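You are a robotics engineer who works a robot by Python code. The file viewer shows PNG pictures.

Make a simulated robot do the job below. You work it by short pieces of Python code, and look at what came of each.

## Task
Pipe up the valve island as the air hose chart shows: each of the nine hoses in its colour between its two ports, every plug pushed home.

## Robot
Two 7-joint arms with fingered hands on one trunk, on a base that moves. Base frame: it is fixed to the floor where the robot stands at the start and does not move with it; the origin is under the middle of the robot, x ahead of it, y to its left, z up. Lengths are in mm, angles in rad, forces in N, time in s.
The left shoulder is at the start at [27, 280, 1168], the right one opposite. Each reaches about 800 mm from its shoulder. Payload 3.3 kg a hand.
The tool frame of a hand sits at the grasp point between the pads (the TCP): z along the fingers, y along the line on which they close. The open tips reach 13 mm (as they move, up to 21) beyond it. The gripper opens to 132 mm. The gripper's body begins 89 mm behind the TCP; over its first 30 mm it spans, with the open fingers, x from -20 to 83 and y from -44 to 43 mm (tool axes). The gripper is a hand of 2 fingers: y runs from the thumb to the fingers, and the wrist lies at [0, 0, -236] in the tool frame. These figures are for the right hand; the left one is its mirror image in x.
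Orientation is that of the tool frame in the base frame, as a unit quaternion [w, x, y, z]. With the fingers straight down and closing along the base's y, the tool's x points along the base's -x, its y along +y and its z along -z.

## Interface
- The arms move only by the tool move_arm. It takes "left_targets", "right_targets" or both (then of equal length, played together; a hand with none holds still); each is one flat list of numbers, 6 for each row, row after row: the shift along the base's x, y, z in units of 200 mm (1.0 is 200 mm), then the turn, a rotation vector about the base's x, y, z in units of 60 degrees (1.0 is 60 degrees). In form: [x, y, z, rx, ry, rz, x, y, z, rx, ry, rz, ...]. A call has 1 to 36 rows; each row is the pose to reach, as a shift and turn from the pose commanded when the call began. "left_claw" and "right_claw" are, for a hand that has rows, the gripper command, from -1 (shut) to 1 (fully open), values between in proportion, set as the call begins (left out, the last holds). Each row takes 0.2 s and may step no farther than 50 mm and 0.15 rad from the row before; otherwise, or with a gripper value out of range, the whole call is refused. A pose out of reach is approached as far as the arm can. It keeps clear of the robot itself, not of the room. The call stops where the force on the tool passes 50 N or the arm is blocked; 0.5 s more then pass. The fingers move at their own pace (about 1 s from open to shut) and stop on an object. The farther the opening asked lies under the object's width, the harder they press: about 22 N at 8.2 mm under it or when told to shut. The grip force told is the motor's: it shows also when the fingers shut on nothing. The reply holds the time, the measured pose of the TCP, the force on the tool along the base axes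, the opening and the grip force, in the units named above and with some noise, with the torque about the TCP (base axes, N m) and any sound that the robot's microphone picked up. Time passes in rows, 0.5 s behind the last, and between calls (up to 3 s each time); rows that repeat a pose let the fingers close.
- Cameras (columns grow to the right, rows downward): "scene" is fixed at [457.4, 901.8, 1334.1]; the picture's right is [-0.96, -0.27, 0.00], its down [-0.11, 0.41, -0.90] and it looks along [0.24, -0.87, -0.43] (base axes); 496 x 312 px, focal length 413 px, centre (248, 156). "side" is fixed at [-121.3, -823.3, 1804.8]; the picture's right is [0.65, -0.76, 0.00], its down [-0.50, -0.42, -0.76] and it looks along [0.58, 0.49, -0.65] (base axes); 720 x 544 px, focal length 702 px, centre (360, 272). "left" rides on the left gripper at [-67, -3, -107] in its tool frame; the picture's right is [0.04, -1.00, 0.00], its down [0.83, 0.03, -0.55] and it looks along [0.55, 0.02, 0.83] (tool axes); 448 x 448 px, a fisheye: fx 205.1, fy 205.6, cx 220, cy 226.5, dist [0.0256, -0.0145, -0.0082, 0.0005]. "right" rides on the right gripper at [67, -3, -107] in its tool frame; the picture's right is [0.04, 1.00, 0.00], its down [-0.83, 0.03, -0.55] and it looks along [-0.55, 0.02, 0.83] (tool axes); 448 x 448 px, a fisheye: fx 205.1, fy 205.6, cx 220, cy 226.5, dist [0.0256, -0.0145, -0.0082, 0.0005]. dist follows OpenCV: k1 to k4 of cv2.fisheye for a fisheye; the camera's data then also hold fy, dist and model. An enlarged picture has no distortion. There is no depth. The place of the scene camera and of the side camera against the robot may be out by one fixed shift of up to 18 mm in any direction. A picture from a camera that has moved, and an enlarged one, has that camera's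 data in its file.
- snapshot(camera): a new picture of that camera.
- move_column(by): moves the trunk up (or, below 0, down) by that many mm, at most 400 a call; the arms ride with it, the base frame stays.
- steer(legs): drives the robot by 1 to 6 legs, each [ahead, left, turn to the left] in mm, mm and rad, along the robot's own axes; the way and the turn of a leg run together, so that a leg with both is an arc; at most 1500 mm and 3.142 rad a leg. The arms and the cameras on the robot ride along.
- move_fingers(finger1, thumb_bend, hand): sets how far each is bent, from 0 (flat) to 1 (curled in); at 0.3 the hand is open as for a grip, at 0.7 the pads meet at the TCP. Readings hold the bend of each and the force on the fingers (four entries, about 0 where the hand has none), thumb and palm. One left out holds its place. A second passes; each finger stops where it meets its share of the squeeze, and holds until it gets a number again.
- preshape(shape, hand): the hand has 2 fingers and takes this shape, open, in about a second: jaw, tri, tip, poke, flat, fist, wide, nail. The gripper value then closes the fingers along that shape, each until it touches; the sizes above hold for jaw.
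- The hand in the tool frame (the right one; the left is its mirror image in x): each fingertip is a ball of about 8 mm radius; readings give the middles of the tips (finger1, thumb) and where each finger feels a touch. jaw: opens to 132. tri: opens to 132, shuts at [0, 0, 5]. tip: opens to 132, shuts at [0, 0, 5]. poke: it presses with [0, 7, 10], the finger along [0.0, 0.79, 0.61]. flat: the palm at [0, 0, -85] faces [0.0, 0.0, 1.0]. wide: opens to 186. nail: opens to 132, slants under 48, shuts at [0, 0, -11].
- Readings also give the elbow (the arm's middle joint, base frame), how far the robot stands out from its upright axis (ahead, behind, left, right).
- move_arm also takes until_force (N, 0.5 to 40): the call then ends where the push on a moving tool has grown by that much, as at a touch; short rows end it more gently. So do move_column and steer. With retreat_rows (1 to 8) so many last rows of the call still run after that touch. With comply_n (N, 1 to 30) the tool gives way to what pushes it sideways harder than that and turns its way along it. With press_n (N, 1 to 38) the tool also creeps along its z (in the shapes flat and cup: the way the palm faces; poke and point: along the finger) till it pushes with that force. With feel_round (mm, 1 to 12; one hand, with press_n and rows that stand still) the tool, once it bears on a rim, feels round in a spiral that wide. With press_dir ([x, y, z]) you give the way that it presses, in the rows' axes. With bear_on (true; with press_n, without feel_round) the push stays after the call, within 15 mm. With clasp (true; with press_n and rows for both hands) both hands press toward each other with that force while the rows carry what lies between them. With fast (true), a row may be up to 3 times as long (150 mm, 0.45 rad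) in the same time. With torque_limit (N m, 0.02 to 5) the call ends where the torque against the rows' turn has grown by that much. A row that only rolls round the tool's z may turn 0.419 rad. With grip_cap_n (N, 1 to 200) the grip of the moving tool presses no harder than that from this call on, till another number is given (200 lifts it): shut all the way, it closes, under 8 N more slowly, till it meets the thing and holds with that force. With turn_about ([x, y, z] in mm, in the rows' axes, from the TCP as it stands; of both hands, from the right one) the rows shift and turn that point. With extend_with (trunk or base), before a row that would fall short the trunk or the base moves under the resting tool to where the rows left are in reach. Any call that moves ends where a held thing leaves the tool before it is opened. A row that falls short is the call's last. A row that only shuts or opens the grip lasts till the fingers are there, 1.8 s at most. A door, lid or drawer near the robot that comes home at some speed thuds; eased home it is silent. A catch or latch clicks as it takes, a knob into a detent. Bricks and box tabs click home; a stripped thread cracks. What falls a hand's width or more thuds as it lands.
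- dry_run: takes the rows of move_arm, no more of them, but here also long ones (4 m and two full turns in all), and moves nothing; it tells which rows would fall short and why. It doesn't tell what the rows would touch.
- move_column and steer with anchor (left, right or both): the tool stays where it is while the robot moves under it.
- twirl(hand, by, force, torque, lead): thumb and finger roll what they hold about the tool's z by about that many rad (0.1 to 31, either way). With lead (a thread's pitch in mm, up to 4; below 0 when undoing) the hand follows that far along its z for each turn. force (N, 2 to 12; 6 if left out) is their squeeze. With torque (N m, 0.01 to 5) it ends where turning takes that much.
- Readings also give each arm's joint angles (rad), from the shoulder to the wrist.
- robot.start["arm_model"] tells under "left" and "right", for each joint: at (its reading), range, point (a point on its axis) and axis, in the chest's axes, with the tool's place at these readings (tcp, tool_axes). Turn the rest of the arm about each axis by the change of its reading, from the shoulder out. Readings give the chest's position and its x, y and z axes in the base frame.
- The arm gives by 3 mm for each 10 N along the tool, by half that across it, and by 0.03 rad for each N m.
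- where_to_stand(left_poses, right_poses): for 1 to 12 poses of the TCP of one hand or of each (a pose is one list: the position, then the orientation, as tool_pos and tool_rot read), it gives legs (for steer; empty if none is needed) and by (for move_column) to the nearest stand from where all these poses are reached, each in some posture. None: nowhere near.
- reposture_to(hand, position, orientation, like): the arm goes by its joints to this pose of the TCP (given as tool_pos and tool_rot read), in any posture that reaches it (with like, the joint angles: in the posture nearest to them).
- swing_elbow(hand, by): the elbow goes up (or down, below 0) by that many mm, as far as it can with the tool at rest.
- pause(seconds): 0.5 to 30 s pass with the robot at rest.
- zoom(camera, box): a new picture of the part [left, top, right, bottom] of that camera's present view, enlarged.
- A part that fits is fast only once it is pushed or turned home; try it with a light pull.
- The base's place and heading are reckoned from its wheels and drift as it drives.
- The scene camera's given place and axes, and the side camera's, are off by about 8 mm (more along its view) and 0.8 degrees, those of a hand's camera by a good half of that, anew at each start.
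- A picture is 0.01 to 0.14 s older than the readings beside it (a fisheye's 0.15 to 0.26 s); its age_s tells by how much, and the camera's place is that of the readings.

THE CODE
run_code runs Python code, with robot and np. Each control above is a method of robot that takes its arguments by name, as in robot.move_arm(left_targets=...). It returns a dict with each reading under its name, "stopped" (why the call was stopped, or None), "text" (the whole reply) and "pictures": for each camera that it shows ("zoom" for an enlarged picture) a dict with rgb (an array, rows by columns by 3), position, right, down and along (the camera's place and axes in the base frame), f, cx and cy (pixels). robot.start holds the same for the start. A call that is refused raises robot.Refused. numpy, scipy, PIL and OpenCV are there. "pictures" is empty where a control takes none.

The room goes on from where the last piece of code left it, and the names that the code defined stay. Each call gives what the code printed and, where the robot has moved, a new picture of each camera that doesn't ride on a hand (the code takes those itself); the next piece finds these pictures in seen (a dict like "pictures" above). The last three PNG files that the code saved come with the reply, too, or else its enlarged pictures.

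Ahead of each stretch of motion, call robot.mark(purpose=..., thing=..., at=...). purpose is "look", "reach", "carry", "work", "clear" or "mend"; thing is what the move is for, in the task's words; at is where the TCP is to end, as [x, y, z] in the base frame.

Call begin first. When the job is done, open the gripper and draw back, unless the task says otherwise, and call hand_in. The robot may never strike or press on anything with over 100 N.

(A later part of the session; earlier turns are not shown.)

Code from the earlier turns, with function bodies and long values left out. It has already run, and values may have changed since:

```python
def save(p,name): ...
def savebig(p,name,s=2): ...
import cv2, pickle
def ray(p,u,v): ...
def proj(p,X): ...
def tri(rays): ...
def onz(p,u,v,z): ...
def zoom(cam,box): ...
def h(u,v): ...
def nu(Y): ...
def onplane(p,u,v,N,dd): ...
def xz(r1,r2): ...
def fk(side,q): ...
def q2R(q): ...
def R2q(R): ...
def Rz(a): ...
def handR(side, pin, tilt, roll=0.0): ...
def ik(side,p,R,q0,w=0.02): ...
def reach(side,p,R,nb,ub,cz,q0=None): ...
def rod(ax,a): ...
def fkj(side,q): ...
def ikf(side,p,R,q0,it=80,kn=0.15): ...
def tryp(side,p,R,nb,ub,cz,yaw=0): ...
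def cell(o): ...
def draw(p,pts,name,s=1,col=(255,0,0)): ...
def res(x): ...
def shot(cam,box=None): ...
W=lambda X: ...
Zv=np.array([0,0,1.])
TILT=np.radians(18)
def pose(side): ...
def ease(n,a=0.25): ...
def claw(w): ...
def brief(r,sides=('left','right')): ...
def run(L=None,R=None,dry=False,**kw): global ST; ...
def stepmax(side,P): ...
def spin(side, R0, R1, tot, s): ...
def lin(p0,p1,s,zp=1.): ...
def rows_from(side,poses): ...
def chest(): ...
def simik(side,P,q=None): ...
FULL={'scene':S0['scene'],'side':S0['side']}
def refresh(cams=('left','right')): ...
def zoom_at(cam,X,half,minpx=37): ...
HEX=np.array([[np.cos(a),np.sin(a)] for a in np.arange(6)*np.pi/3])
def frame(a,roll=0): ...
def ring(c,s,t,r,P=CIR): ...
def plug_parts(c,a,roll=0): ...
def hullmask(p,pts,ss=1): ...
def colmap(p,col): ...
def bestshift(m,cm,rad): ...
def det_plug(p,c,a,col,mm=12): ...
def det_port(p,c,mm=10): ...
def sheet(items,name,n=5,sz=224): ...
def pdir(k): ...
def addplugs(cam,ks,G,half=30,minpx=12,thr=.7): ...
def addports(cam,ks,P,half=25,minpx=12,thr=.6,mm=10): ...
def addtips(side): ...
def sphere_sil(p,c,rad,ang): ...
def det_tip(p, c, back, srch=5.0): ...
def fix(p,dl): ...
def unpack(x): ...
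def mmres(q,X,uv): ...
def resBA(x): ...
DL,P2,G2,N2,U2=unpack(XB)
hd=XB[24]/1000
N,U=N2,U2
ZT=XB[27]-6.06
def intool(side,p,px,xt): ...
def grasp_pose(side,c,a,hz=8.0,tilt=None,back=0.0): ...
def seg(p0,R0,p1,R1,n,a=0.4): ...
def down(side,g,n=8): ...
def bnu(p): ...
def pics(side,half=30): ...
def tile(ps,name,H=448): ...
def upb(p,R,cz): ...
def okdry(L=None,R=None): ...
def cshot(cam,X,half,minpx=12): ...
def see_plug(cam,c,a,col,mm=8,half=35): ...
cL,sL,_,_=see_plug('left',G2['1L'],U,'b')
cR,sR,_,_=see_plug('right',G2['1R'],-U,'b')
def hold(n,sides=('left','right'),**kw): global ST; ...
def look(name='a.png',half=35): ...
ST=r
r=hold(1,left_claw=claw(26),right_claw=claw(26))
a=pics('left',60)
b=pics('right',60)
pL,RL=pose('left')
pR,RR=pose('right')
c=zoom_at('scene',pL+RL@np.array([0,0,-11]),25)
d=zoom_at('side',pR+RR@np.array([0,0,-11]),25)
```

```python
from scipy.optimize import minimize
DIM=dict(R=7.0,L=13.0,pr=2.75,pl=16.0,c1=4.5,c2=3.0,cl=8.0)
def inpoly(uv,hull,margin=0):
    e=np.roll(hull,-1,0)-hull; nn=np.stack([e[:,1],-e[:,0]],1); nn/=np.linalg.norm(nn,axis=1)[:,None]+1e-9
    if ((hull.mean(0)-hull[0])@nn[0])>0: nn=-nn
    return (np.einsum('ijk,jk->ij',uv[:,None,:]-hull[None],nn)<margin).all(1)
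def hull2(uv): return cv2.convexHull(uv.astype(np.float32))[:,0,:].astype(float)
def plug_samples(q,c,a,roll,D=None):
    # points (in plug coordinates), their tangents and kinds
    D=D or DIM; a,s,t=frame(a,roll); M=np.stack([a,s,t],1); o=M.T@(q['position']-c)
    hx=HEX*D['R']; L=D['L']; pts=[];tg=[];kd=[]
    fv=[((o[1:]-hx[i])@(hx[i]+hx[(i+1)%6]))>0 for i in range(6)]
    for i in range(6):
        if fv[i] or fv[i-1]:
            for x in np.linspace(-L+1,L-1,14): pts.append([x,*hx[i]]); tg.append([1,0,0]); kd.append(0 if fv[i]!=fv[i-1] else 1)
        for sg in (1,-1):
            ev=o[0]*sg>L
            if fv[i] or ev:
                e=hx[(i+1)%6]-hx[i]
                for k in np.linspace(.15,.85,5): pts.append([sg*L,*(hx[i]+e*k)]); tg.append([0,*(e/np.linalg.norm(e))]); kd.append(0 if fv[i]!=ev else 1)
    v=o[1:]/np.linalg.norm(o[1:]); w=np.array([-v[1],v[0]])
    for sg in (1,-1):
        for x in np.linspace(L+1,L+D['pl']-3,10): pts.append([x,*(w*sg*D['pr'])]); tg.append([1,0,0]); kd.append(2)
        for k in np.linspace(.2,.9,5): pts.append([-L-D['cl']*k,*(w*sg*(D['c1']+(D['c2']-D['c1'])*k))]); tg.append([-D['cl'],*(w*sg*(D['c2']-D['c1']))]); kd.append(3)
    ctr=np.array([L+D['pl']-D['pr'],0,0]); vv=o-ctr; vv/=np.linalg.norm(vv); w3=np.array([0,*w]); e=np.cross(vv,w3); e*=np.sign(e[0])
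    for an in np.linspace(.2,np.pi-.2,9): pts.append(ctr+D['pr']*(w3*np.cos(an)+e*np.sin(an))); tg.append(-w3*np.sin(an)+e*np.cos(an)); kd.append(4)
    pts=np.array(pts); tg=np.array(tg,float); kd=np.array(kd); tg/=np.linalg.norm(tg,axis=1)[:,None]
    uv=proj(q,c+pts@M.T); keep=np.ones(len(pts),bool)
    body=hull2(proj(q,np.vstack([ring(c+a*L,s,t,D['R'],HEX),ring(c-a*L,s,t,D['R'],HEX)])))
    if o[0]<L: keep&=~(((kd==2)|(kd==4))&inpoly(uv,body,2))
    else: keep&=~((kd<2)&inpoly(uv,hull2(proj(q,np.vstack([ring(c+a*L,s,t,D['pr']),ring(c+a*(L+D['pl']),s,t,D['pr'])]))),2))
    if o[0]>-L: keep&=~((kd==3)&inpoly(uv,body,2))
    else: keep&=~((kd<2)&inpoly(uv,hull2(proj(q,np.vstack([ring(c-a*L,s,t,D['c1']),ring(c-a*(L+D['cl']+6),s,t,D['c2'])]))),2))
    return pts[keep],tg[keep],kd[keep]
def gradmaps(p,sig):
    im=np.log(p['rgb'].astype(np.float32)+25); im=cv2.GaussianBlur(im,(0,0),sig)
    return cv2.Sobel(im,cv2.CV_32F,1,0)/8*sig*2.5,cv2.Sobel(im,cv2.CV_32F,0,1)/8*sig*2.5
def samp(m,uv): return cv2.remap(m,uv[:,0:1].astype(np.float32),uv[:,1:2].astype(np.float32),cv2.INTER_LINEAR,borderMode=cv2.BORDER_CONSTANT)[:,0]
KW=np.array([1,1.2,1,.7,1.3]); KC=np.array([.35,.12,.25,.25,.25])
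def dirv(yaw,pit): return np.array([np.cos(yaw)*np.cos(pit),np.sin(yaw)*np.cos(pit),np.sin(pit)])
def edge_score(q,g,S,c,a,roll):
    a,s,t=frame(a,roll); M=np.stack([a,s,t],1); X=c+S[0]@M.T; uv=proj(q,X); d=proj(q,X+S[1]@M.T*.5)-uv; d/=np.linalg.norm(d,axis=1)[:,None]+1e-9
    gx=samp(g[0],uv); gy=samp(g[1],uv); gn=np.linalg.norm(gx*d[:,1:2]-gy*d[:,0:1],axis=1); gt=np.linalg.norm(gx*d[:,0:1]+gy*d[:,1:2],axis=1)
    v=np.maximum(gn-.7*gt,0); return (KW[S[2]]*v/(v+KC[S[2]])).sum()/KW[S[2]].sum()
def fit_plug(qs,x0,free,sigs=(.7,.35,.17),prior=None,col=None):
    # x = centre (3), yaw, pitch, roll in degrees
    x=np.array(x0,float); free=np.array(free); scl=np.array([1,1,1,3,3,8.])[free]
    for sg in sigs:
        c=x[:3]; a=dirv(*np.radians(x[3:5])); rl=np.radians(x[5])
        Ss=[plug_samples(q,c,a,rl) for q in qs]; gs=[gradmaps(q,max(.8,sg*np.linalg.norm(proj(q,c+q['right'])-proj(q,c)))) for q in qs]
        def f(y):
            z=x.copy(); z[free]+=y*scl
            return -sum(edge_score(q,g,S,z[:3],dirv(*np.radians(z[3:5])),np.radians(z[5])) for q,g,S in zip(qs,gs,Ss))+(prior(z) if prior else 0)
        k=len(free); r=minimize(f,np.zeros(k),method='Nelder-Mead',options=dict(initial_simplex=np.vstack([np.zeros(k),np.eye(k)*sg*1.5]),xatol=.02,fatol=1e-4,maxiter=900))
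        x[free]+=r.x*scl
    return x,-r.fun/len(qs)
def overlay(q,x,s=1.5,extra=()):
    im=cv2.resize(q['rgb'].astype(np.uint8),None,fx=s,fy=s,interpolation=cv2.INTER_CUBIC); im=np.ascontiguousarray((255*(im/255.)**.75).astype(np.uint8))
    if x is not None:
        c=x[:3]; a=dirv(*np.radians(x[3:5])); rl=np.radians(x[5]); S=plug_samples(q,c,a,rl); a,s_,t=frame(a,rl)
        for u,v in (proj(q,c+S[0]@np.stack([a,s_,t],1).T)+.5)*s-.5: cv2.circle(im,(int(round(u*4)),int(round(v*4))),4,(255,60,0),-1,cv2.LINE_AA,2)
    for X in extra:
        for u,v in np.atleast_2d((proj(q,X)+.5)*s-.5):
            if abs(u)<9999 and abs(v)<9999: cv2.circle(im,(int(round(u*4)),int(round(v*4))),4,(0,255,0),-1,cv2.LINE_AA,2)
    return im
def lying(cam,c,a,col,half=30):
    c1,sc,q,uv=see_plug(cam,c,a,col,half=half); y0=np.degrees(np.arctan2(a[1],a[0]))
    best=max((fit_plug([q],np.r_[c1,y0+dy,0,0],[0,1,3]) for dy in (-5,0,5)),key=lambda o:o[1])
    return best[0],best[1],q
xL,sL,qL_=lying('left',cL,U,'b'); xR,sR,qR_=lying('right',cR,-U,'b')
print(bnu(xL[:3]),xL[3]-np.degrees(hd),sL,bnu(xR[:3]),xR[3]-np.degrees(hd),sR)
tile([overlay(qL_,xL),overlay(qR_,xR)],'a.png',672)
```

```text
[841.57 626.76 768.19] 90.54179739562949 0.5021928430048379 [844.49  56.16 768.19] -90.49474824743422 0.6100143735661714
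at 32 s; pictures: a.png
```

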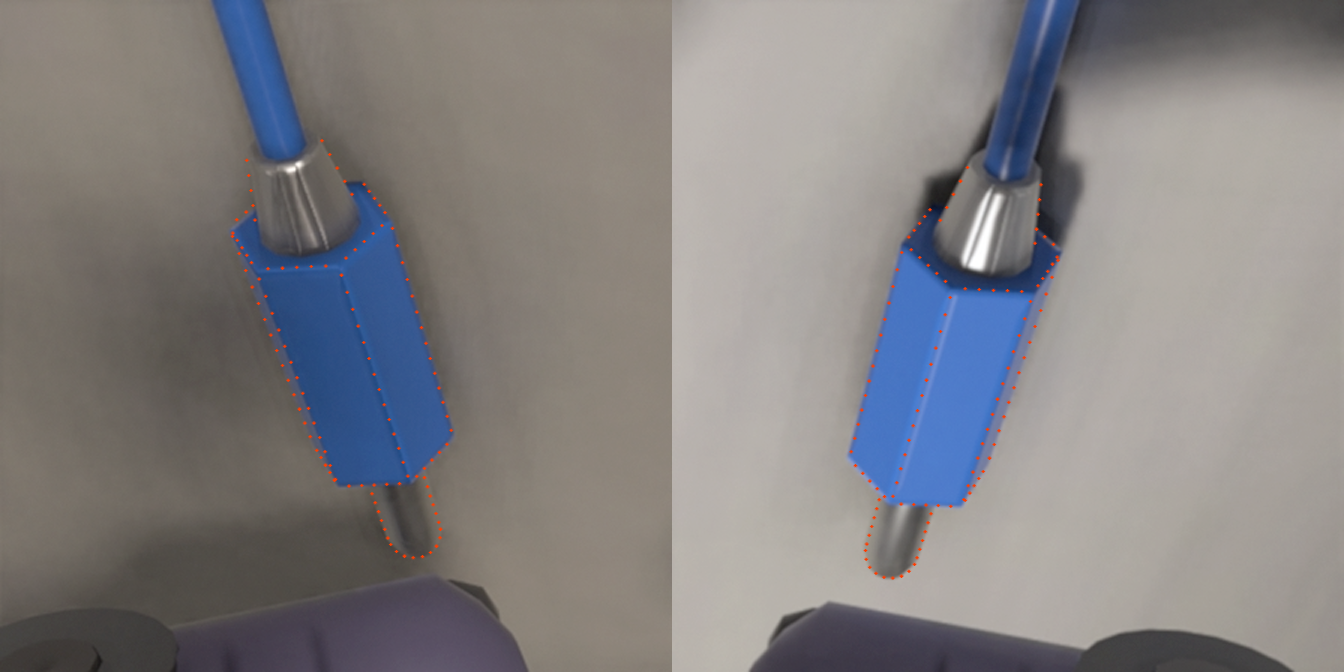

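```python
TZ=-11.3
def grasp_pose(side,c,a,hz=10.0,tilt=None,back=0.0):
    R=handR(side,a,TILT if tilt is None else tilt); b=np.array([c[0],c[1],ZT+hz])-a*back
    return b-R[:,2]*TZ,R
gL=grasp_pose('left',xL[:3]-N*3.5,U,12,back=1); gR=grasp_pose('right',xR[:3]-N*5,-U,12,back=1)
PL=down('left',gL,6); PR=down('right',gR,6)
if okdry(PL+[(gL[0]-[0,0,5],gL[1])],PR+[(gR[0]-[0,0,5],gR[1])]):
    robot.mark(purpose='mend',thing='blue hose for 2A',at=[float(v) for v in gR[0]])
    r=run(PL,PR); brief(r); print(bnu(gL[0]),bnu(gR[0]))
    r=hold(4,press_n=3,press_dir=[0,0,-1]); brief(r); print(r['left_finger forces'],r['right_finger forces'])
def pics(side,half=30):
    p0,R0=pose(side); return zoom_at(side,p0+R0[:,2]*(TZ+4),half,12)
_=look()
```

```text
t 33.5 stopped None
left nuz [838.72 628.72 763.4 ] F [ 0.05 -0.92  0.7 ] T [-0.03, 0.0, 0.0] w 28.0 g 0.1 tips [[0.3, 20.6, -11.0], [0.2, -22.8, -11.5]] q [1.709, 0.227, -2.271, 0.986, -1.255, 0.208, 2.347]
right nuz [840.94  55.51 763.2 ] F [-5.12  1.56  2.5 ] T [-0.11, -0.3, 0.1] w 24.5 g 0.1 tips [[-0.1, 19.7, -11.8], [-0.1, -21.9, -10.8]] q [1.656, -0.131, -2.328, 0.745, -1.3, 0.37, 2.466]
  > left joints allow a turn about the tool's z of: [5.411, -0.873]
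  > right joints allow a turn about the tool's z of: [0.698, -5.585]
[838.07 629.26 763.38] [839.49  53.67 763.38]
t 34.7 stopped None
left nuz [838.13 629.69 759.2 ] F [ 1.15  0.33 -0.2 ] T [0.02, 0.01, -0.01] w 27.7 g 0.0 tips [[0.3, 20.6, -11.0], [0.2, -22.8, -11.5]] q [1.696, 0.223, -2.272, 0.974, -1.248, 0.206, 2.344]
right nuz [841.3   56.44 762.3 ] F [-8.42 -0.    1.9 ] T [-0.15, -0.53, 0.13] w 25.8 g 0.0 tips [[-0.1, 19.7, -11.8], [-0.1, -21.9, -10.8]] q [1.653, -0.129, -2.325, 0.745, -1.297, 0.363, 2.47]
  > left joints allow a turn about the tool's z of: [5.411, -0.873]
  > right joints allow a turn about the tool's z of: [0.698, -5.585]
[0.0, 0.0, 0.1, 0.0, 0.0, 0.0] [9.1, 0.0, 0.1, 0.0, 0.1, 0.0]
at 35 s; pictures: scene, side, a.png, b.png
```

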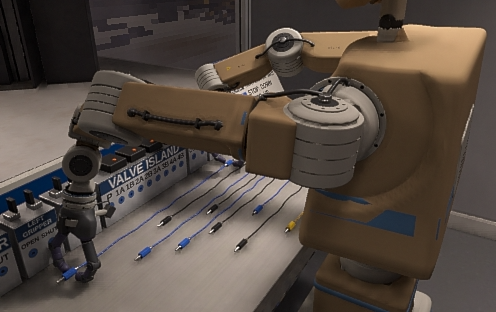

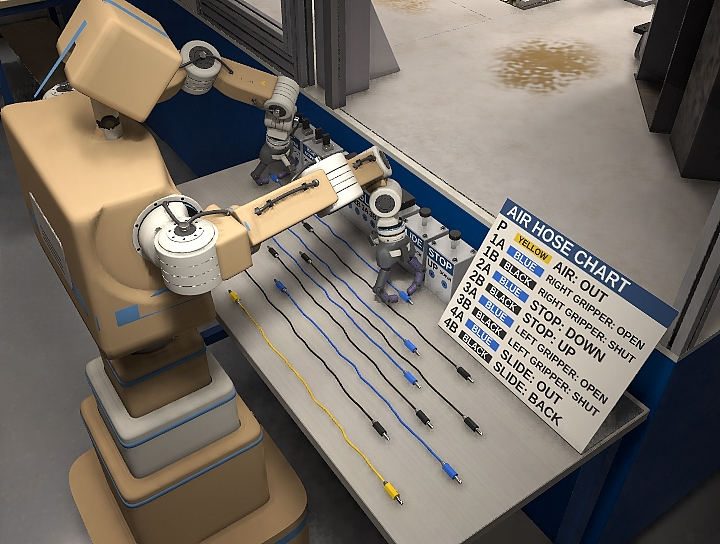

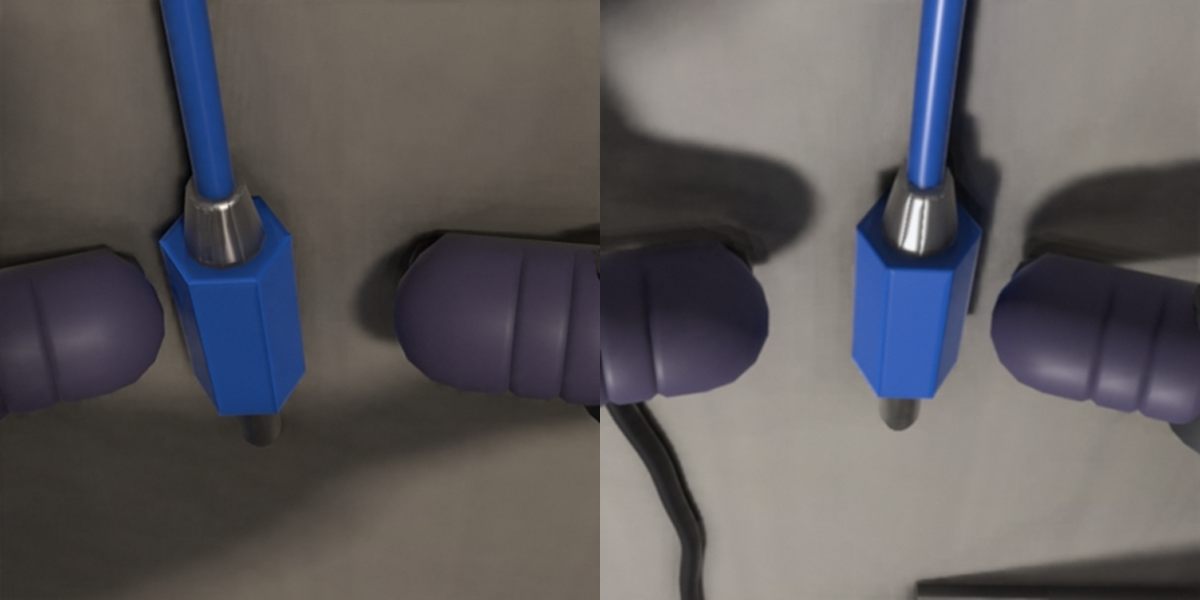

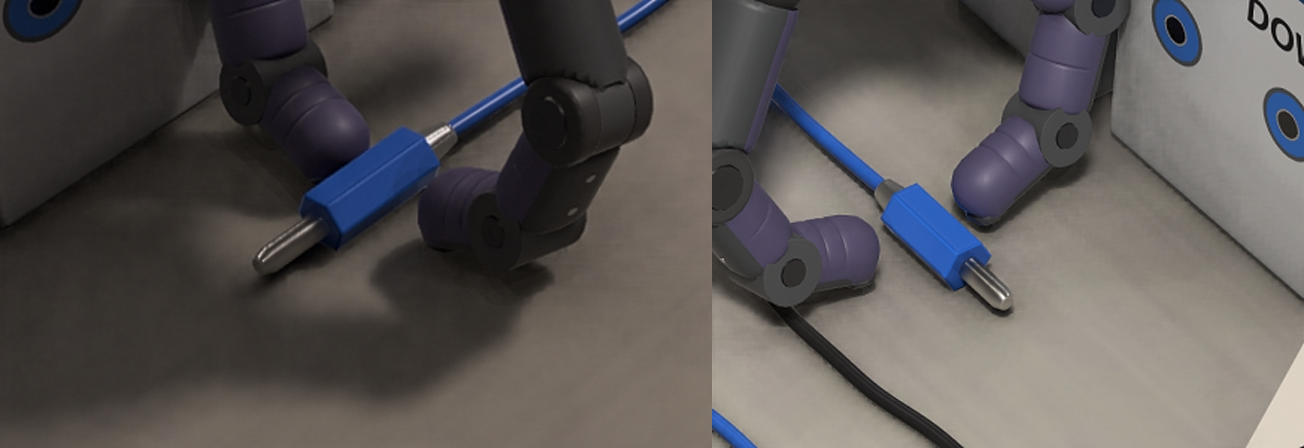

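```python
pL,RL=pose('left'); pR,RR=pose('right')
r=run([(pL-Zv*.5,RL)]*2,[(pR-N*3.5,RR),(pR-N*3.8-Zv*2,RR)]); brief(r)
r=hold(4,press_n=3,press_dir=[0,0,-1]); brief(r); print(r['left_finger forces'],r['right_finger forces'])
_=look()
```

```text
t 36.3 stopped None
left nuz [838.57 629.61 759.2 ] F [-1.37  0.44 -1.1 ] T [-0.02, -0.08, -0.01] w 25.7 g 0.1 tips [[0.3, 20.6, -11.0], [-0.4, -20.6, -10.3]] q [1.7, 0.227, -2.271, 0.984, -1.248, 0.201, 2.349]
right nuz [835.    52.99 760.2 ] F [0.29 0.08 0.6 ] T [0.03, 0.0, -0.03] w 27.4 g 0.0 tips [[0.5, 20.9, -10.6], [-0.1, -21.9, -10.8]] q [1.66, -0.106, -2.302, 0.791, -1.307, 0.342, 2.487]
  > left joints allow a turn about the tool's z of: [5.411, -0.873]
  > right joints allow a turn about the tool's z of: [0.698, -5.585]
t 37.6 stopped None
left nuz [838.57 629.61 757.8 ] F [-5.08  0.32  3.  ] T [-0.11, -0.34, -0.03] w 26.6 g 0.0 tips [[0.3, 20.6, -11.0], [0.2, -20.3, -12.4]] q [1.693, 0.22, -2.272, 0.967, -1.248, 0.206, 2.342]
right nuz [835.12  52.92 758.  ] F [ 0.3  -0.33  4.3 ] T [0.01, -0.01, 0.0] w 27.6 g 0.0 tips [[0.5, 20.9, -10.6], [-0.2, -22.8, -12.1]] q [1.653, -0.11, -2.306, 0.78, -1.304, 0.344, 2.484]
  > left joints allow a turn about the tool's z of: [5.411, -0.873]
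  > right joints allow a turn about the tool's z of: [0.698, -5.585]
[5.6, 0.0, 0.0, 0.1, 1.7, 0.0] [2.6, 0.1, 0.0, 0.1, 0.9, 0.0]
at 38 s; pictures: scene, side, a.png, b.png
```

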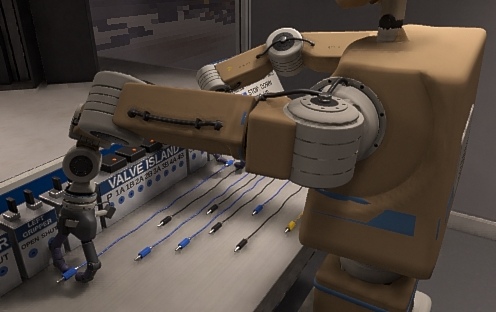

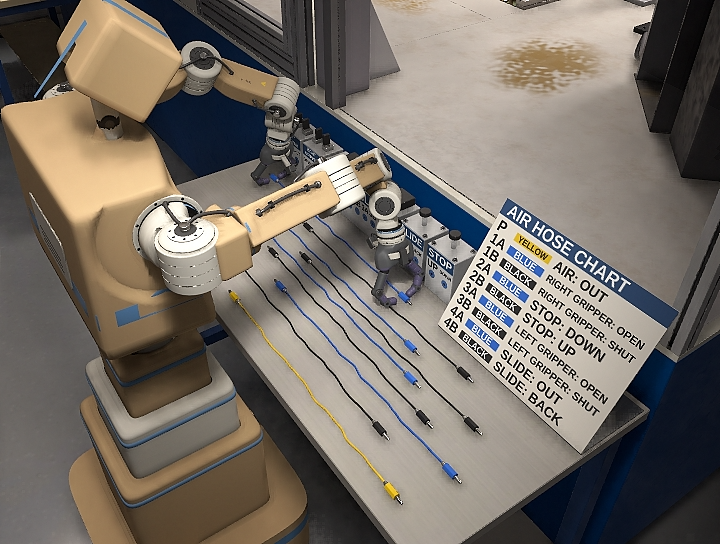

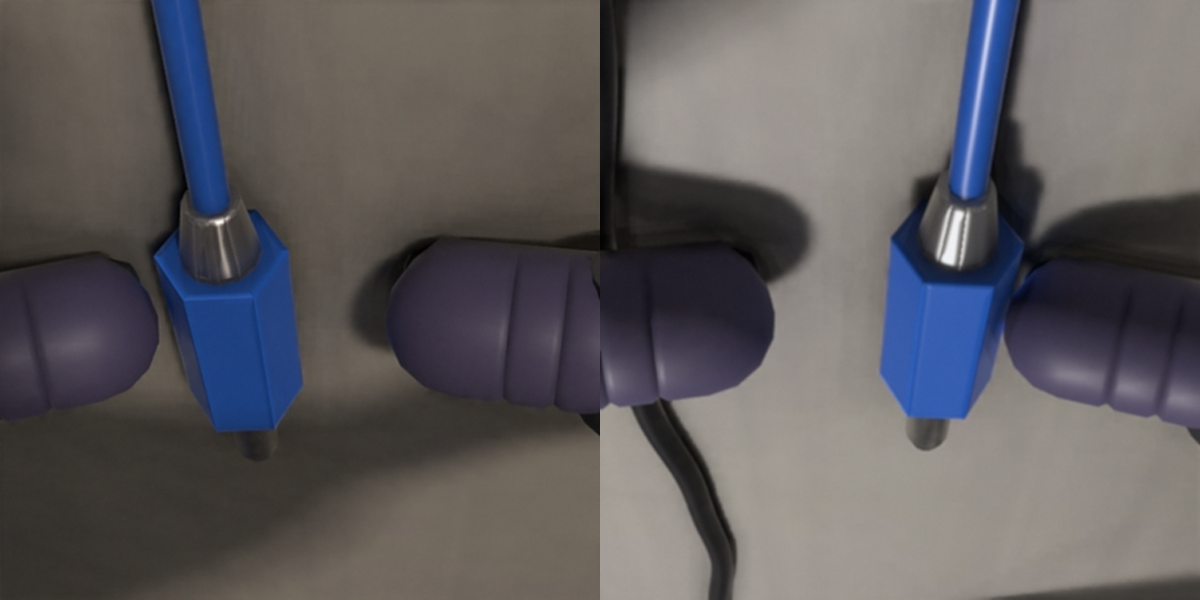

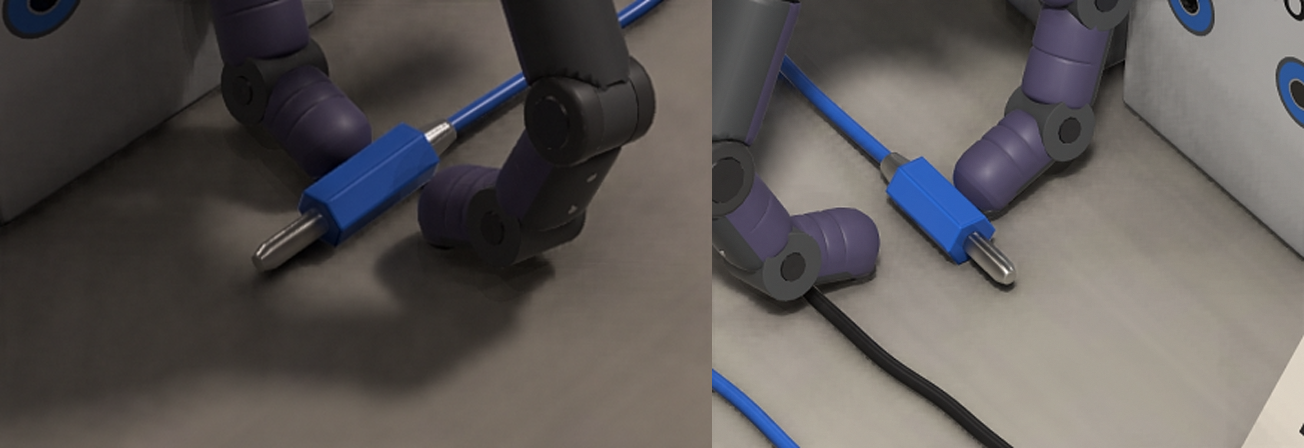

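```python
r=hold(2,left_claw=-1,right_claw=-1,grip_cap_n=5,press_n=3,press_dir=[0,0,-1]); brief(r); print(r['left_finger forces'],r['right_finger forces'])
_=look()
```

```text
t 38.5 stopped None
left nuz [838.98 629.62 759.2 ] F [-0.25  0.14  3.7 ] T [0.02, 0.03, 0.02] w 11.8 g 4.1 tips [[-0.6, 11.7, -10.8], [-0.4, -15.0, -11.0]] q [1.691, 0.211, -2.278, 0.949, -1.251, 0.22, 2.334]
right nuz [836.26  52.93 758.1 ] F [-0.45 -0.23  3.8 ] T [0.01, 0.01, 0.02] w 12.1 g 1.5 tips [[0.6, 13.0, -10.4], [0.2, -14.3, -10.5]] q [1.653, -0.112, -2.307, 0.777, -1.306, 0.347, 2.482]
  > left joints allow a turn about the tool's z of: [5.411, -0.873]
  > right joints allow a turn about the tool's z of: [0.698, -5.585]
[2.6, 0.1, 0.0, 0.1, 2.9, 0.0] [2.6, 0.0, 0.0, 0.1, 3.0, 0.0]
at 39 s; pictures: scene, side, a.png, b.png
```

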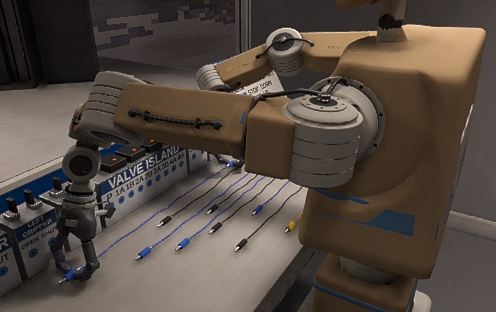

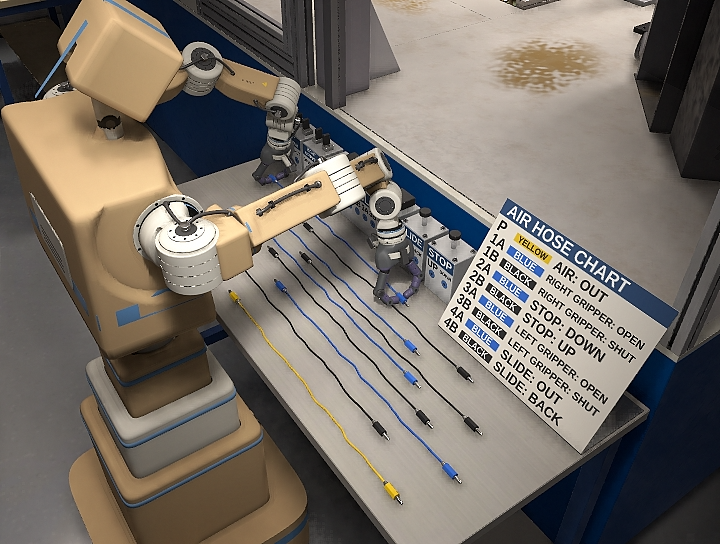

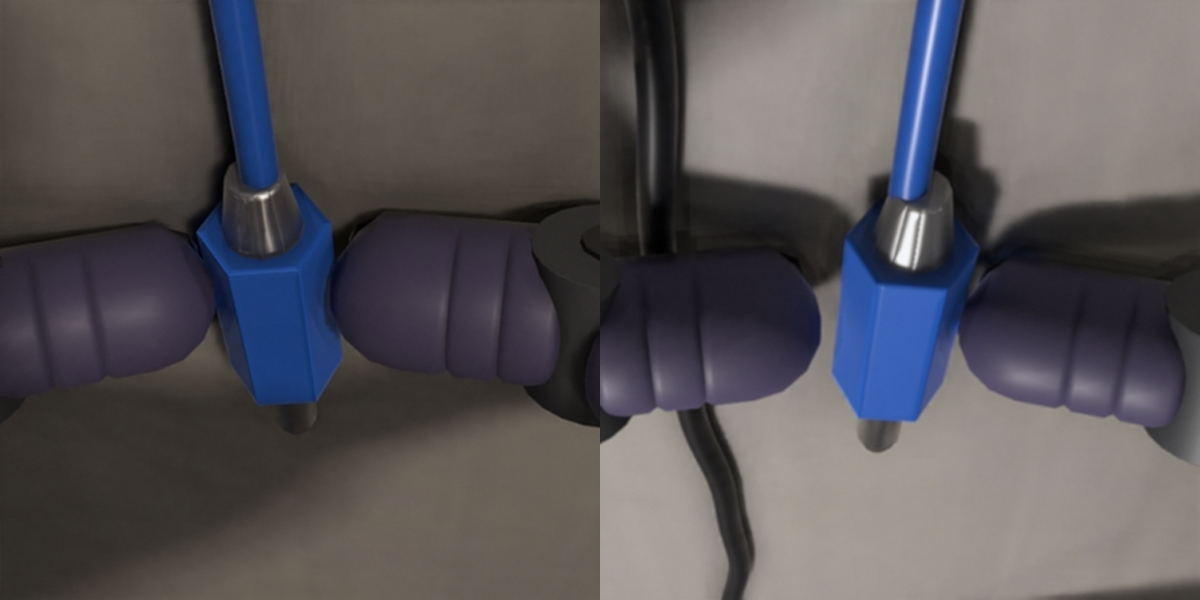

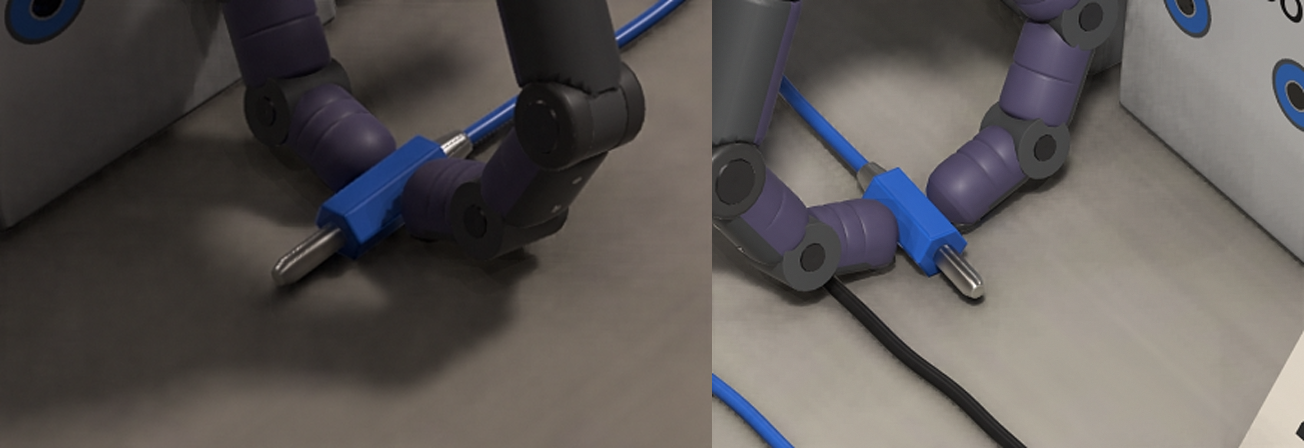

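```python
pL,RL=pose('left'); pR,RR=pose('right')
robot.mark(purpose='carry',thing='blue hose for 2A',at=[float(v) for v in pR+[0,0,20]])
zs=[0,0,3,8,14,20]
r=run([(pL+Zv*z-U*z/8,RL) for z in zs],[(pR+Zv*z+U*z/8,RR) for z in zs]); brief(r); print(r['left_finger forces'],r['right_finger forces'])
_=look()
```

```text
t 40.3 stopped stopped in row 6 (left hand): the held thing left the tool; the commanded pose is now the measured one
left nuz [838.29 628.39 773.6 ] F [0.7 0.1 0.2] T [0.0, -0.03, 0.01] w 0.0 g 0.6 tips [[-0.2, 5.7, -9.5], [-0.2, -9.3, -11.2]] q [1.724, 0.22, -2.258, 0.979, -1.285, 0.22, 2.334]
right nuz [836.21  55.31 771.4 ] F [-0.4  0.3 -0.5] T [-0.03, 0.01, -0.01] w 7.9 g 2.7 tips [[-0.4, 10.9, -11.6], [0.0, -13.2, -12.1]] q [1.686, -0.101, -2.279, 0.808, -1.333, 0.342, 2.482]
  > left joints allow a turn about the tool's z of: [5.411, -0.698]
  > right joints allow a turn about the tool's z of: [0.698, -5.585]
  > stopped in row 6 (left hand): the held thing left the tool; the commanded pose is now the measured one
[0.0, 0.0, 0.0, 0.1, 0.1, 0.0] [2.2, 0.0, 0.0, 0.0, 2.2, 0.1]
at 40 s; pictures: scene, side, a.png, b.png
```

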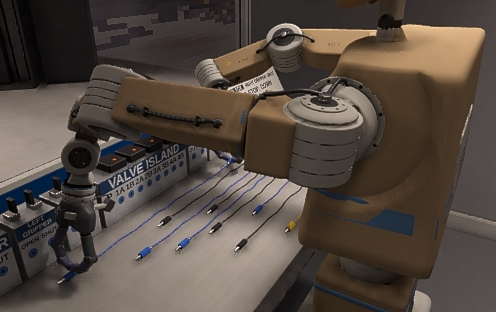

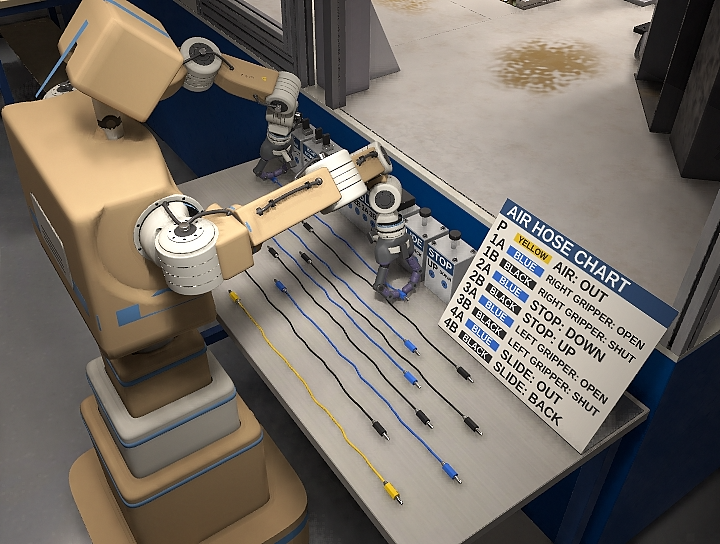

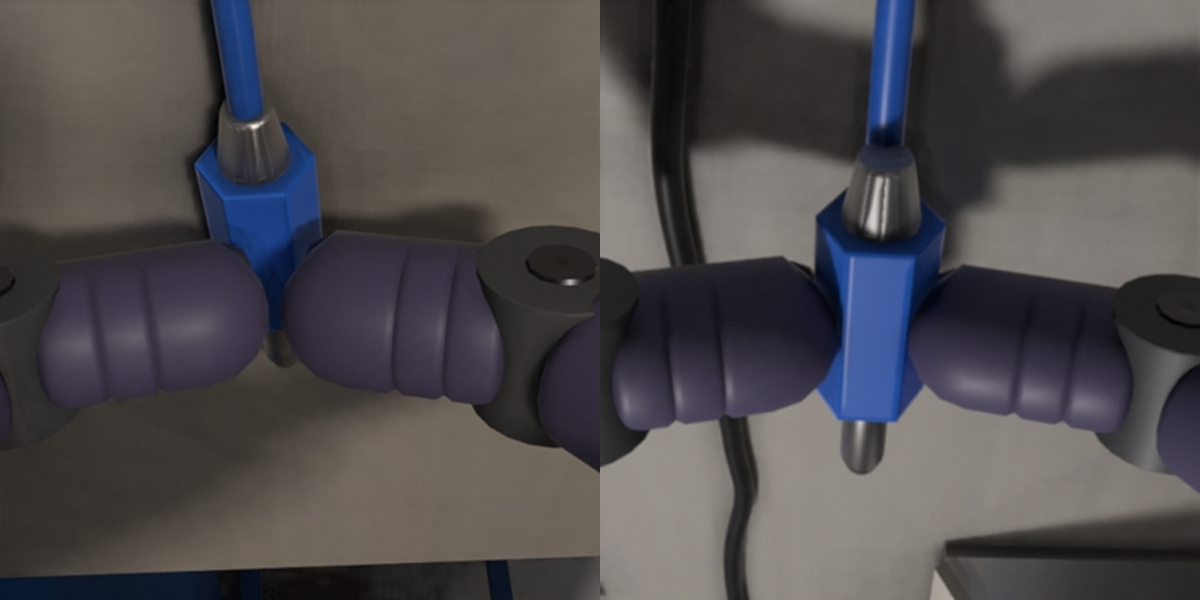

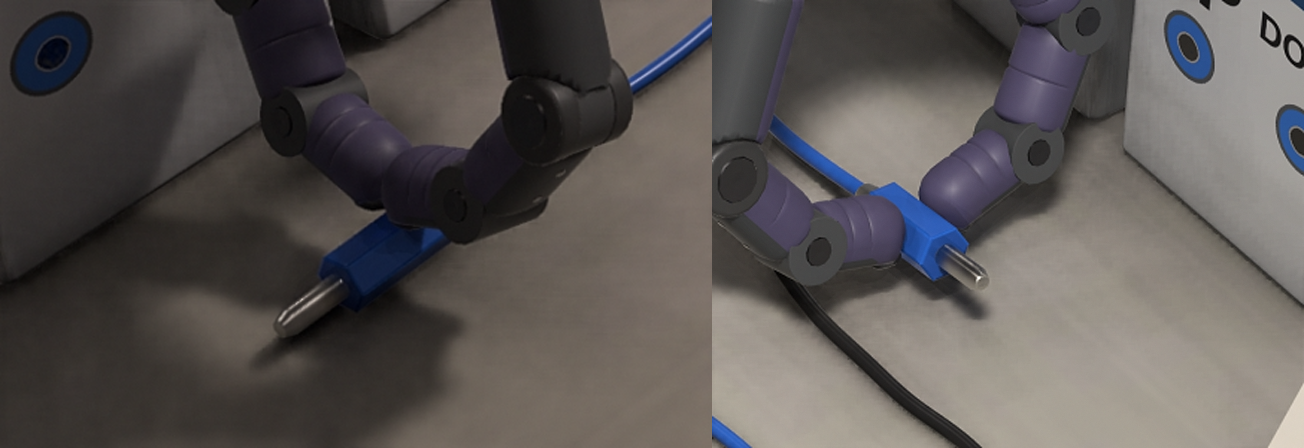

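```python
pR,RR=pose('right'); pL,RL=pose('left')
ctr=pR+RR@np.array([0,-1,-7.])
_,q1=cshot('right',ctr,24); q2=fix(shot('side',np.r_[proj(fix(FULL['side'],DL['side']),ctr)-[20,15],proj(fix(FULL['side'],DL['side']),ctr)+[20,15]]),DL['side'])
x0=np.r_[ctr,np.degrees(hd)-90,8,0]
best=max((fit_plug([q1,q2],x0+np.r_[d*U+e*Zv,0,pp,0],[0,1,2,3,4,5],sigs=(1.2,.7,.35,.17)) for d in (-2,2) for e in (-2,1) for pp in (-6,6)),key=lambda o:o[1]); x,sc=best
print(bnu(x[:3]),x[3]-np.degrees(hd),x[4:],sc,'tool',RR.T@(x[:3]-pR))
ex=lambda q:[sphere_sil(q,pR+RR@np.array(t),8,np.linspace(0,6.28,30)) for t in ST['right_fingertips']]
tile([overlay(q1,x,extra=ex(q1)),overlay(q2,x,extra=ex(q2))],'a.png',672)
# the left hand's shut nails, seen by the scene camera
cc=pL+RL@np.array([0,-2,-8.]); uv=proj(fix(FULL['scene'],DL['scene']),cc); q3=fix(shot('scene',np.r_[uv-[28,18],uv+[28,18]]),DL['scene'])
_,q4=cshot('left',cc,24)
exl=lambda q:[sphere_sil(q,pL+RL@np.array(t),8,np.linspace(0,6.28,30)) for t in ST['left_fingertips']]
tile([overlay(q4,None,extra=exl(q4)),overlay(q3,None,2,extra=exl(q3))],'b.png',624)
```

```text
[833.87  57.91 778.81] -94.3211125513358 [ 9.13 -1.11] 0.4102104000955311 tool [ 0.19 -2.34 -7.85]
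at 40 s; pictures: a.png, b.png
```

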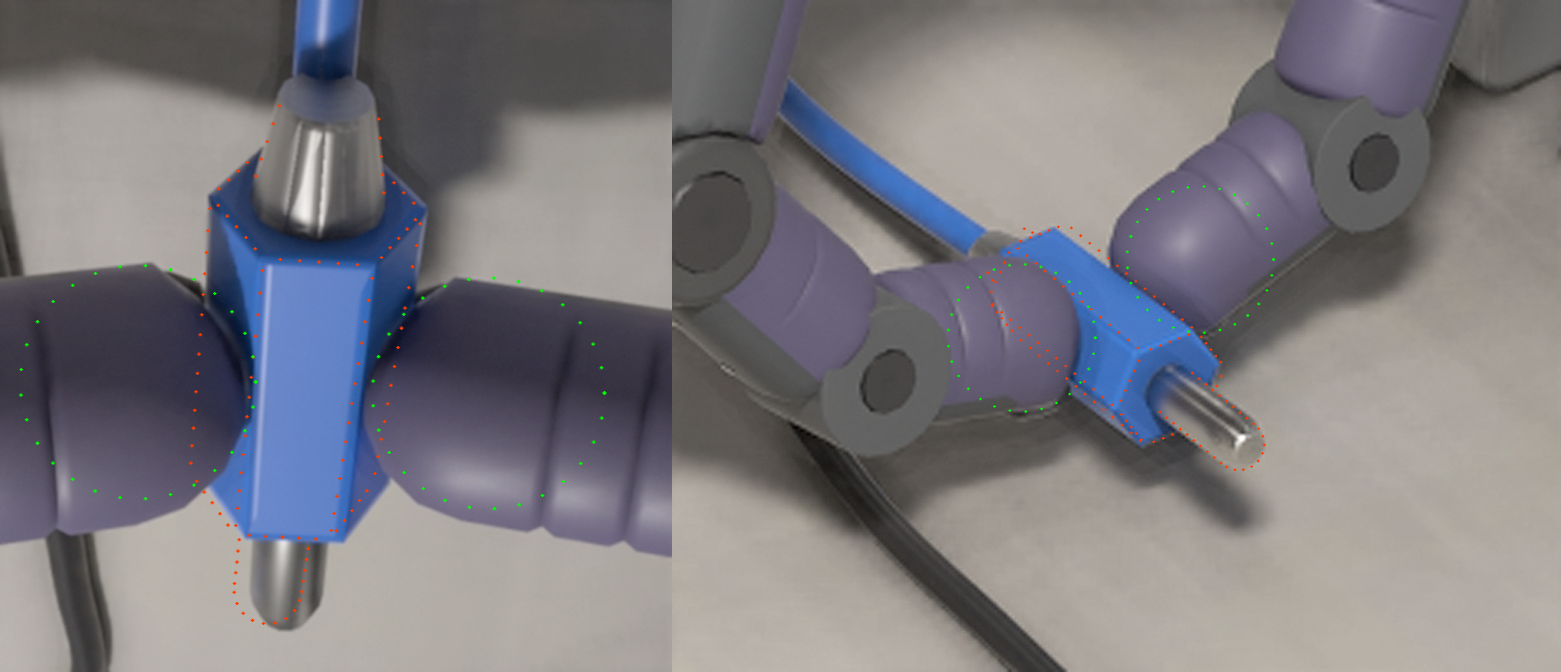

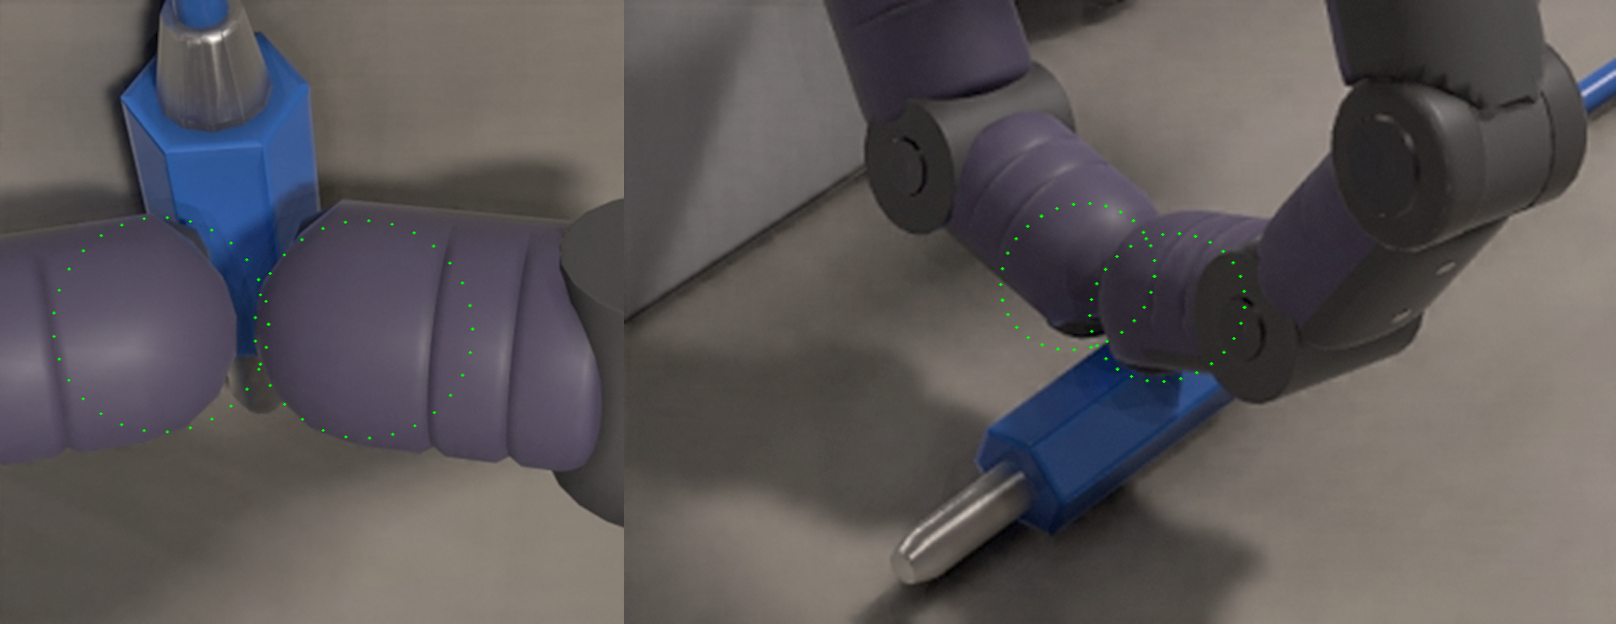

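```python
robot.mark(purpose='mend',thing='blue hose for 2A',at=[float(v) for v in pR])
r=hold(3,sides=('right',),right_claw=-1,grip_cap_n=15); brief(r,('right',)); print(r['right_finger forces'],r['right_bend'])
def closeup(side,fc=None,half=24):
    refresh((side,)); p0,R0=pose(side); ctr=p0+R0@np.array([0,-1,-7.]); fc=fc or ('side' if side=='right' else 'scene')
    _,q1=cshot(side,ctr,half); uv=proj(fix(FULL[fc],DL[fc]),ctr); w=np.array([20,15]) if fc=='side' else np.array([26,17])
    return q1,fix(shot(fc,np.r_[uv-w,uv+w]),DL[fc])
q1,q2=closeup('right'); tile([overlay(q1,None),overlay(q2,None)],'a.png',600)
```

```text
t 41.1 stopped None
right nuz [836.21  55.31 771.7 ] F [-0.1  0.7 -0.1] T [0.03, -0.01, -0.05] w 7.0 g 6.8 tips [[-0.4, 10.9, -11.6], [-0.1, -14.1, -11.2]] q [1.688, -0.101, -2.279, 0.81, -1.333, 0.342, 2.484]
  > right joints allow a turn about the tool's z of: [0.698, -5.585]
[6.1, 0.1, 0.0, 0.0, 6.1, 0.1] [0.74, 0.57]
at 41 s; pictures: scene, side, a.png
```

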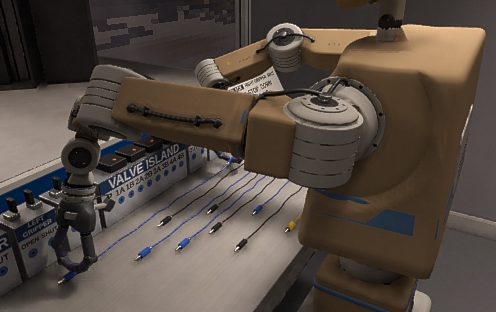

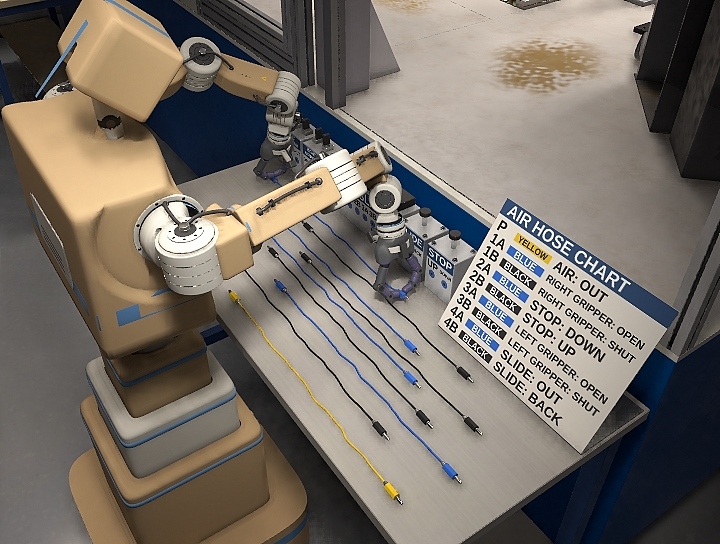

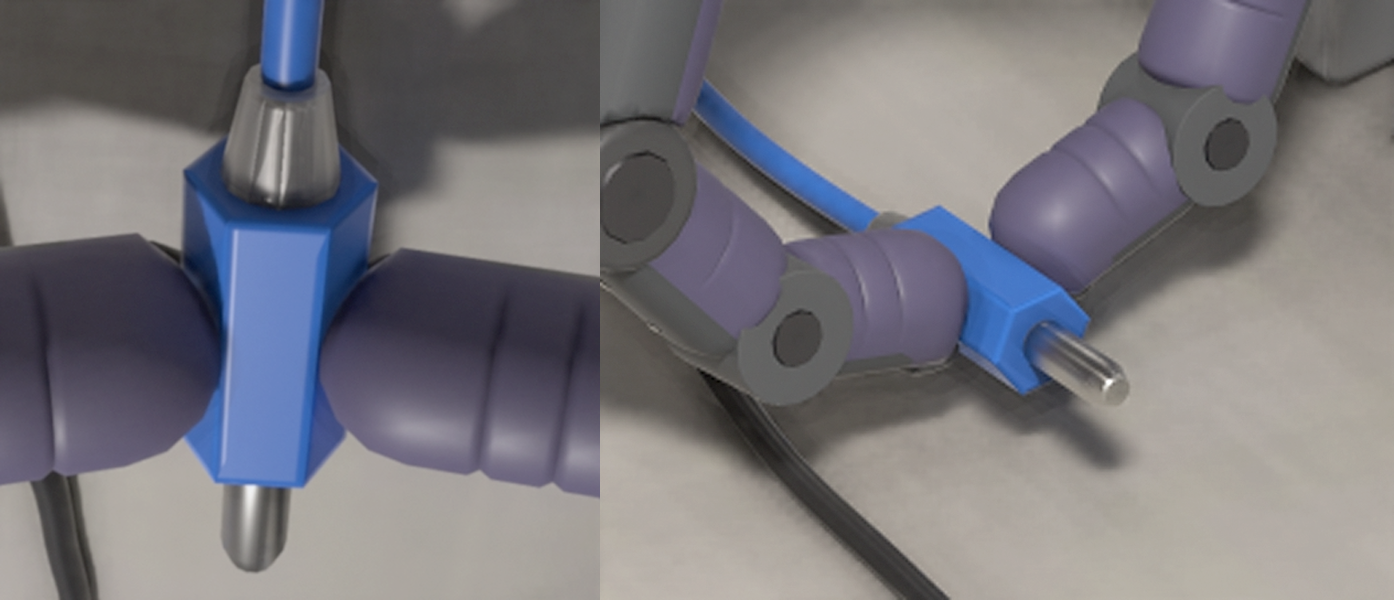

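```python
r=robot.pause(seconds=1.0); ST=r; brief(r,('right',)); print(r['right_finger forces'],r['right_bend']); print([l for l in r['text'].split('\n') if l.startswith('right_')])
q1,q2=closeup('right'); 
pR,RR=pose('right'); ctr=pR+RR@np.array([0,-1.5,-7.])
x0=np.r_[ctr,np.degrees(hd)-90,16,0]
best=max((fit_plug([q1,q2],x0+np.r_[d*U+e*Zv,0,pp,0],[0,1,2,3,4,5],sigs=(1.2,.7,.35,.17)) for d in (-2,2) for e in (-2,1) for pp in (0,)),key=lambda o:o[1]); x,sc=best
print(bnu(x[:3]),x[3]-np.degrees(hd),x[4:],sc,'tool',RR.T@(x[:3]-pR))
tile([overlay(q1,x),overlay(q2,x)],'a.png',600)
```

```text
t 42.1 stopped None
right nuz [836.21  55.31 771.6 ] F [-0.14 -0.25  0.  ] T [0.01, 0.02, -0.03] w 6.5 g 6.8 tips [[-0.4, 10.9, -11.6], [-0.1, -14.1, -11.2]] q [1.688, -0.101, -2.279, 0.81, -1.333, 0.342, 2.484]
[6.0, 0.1, 0.0, 0.0, 6.1, 0.1] [0.74, 0.57]
['right_tool_pos: [819.5, -175.3, 771.6]', 'right_tool_rot: [0.094, 0.788, 0.595, -0.124]', 'right_contact_force: [-0.2, -0.2, 0.0]', 'right_mean force: [0.15, 0.12, -0.09]', 'right_torque: [0.01, 0.02, -0.03]', 'right_grip_width: 6.5', 'right_gripper_force: 6.8', 'right_shape: nail', 'right_bend: [0.74, 0.57]', 'right_finger forces: [6.0, 0.1, 0.0, 0.0, 6.1, 0.1]', 'right_fingertips: [[-0.4, 10.9, -11.6], [-0.1, -14.1, -11.2]]', 'right_touch: [[-1.7, 4.4, -4.8], [-1.7, -8.4, -6.0]]', 'right_joint angles: [1.688, -0.101, -2.279, 0.81, -1.333, 0.342, 2.484]', 'right_elbow: [648.2, -133.3, 1130.3]']
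[833.95  57.94 779.18] -93.65040469237297 [11.1   1.04] 0.4096277134511072 tool [ 0.17 -2.26 -8.02]
at 42 s; pictures: scene, side, a.png
```

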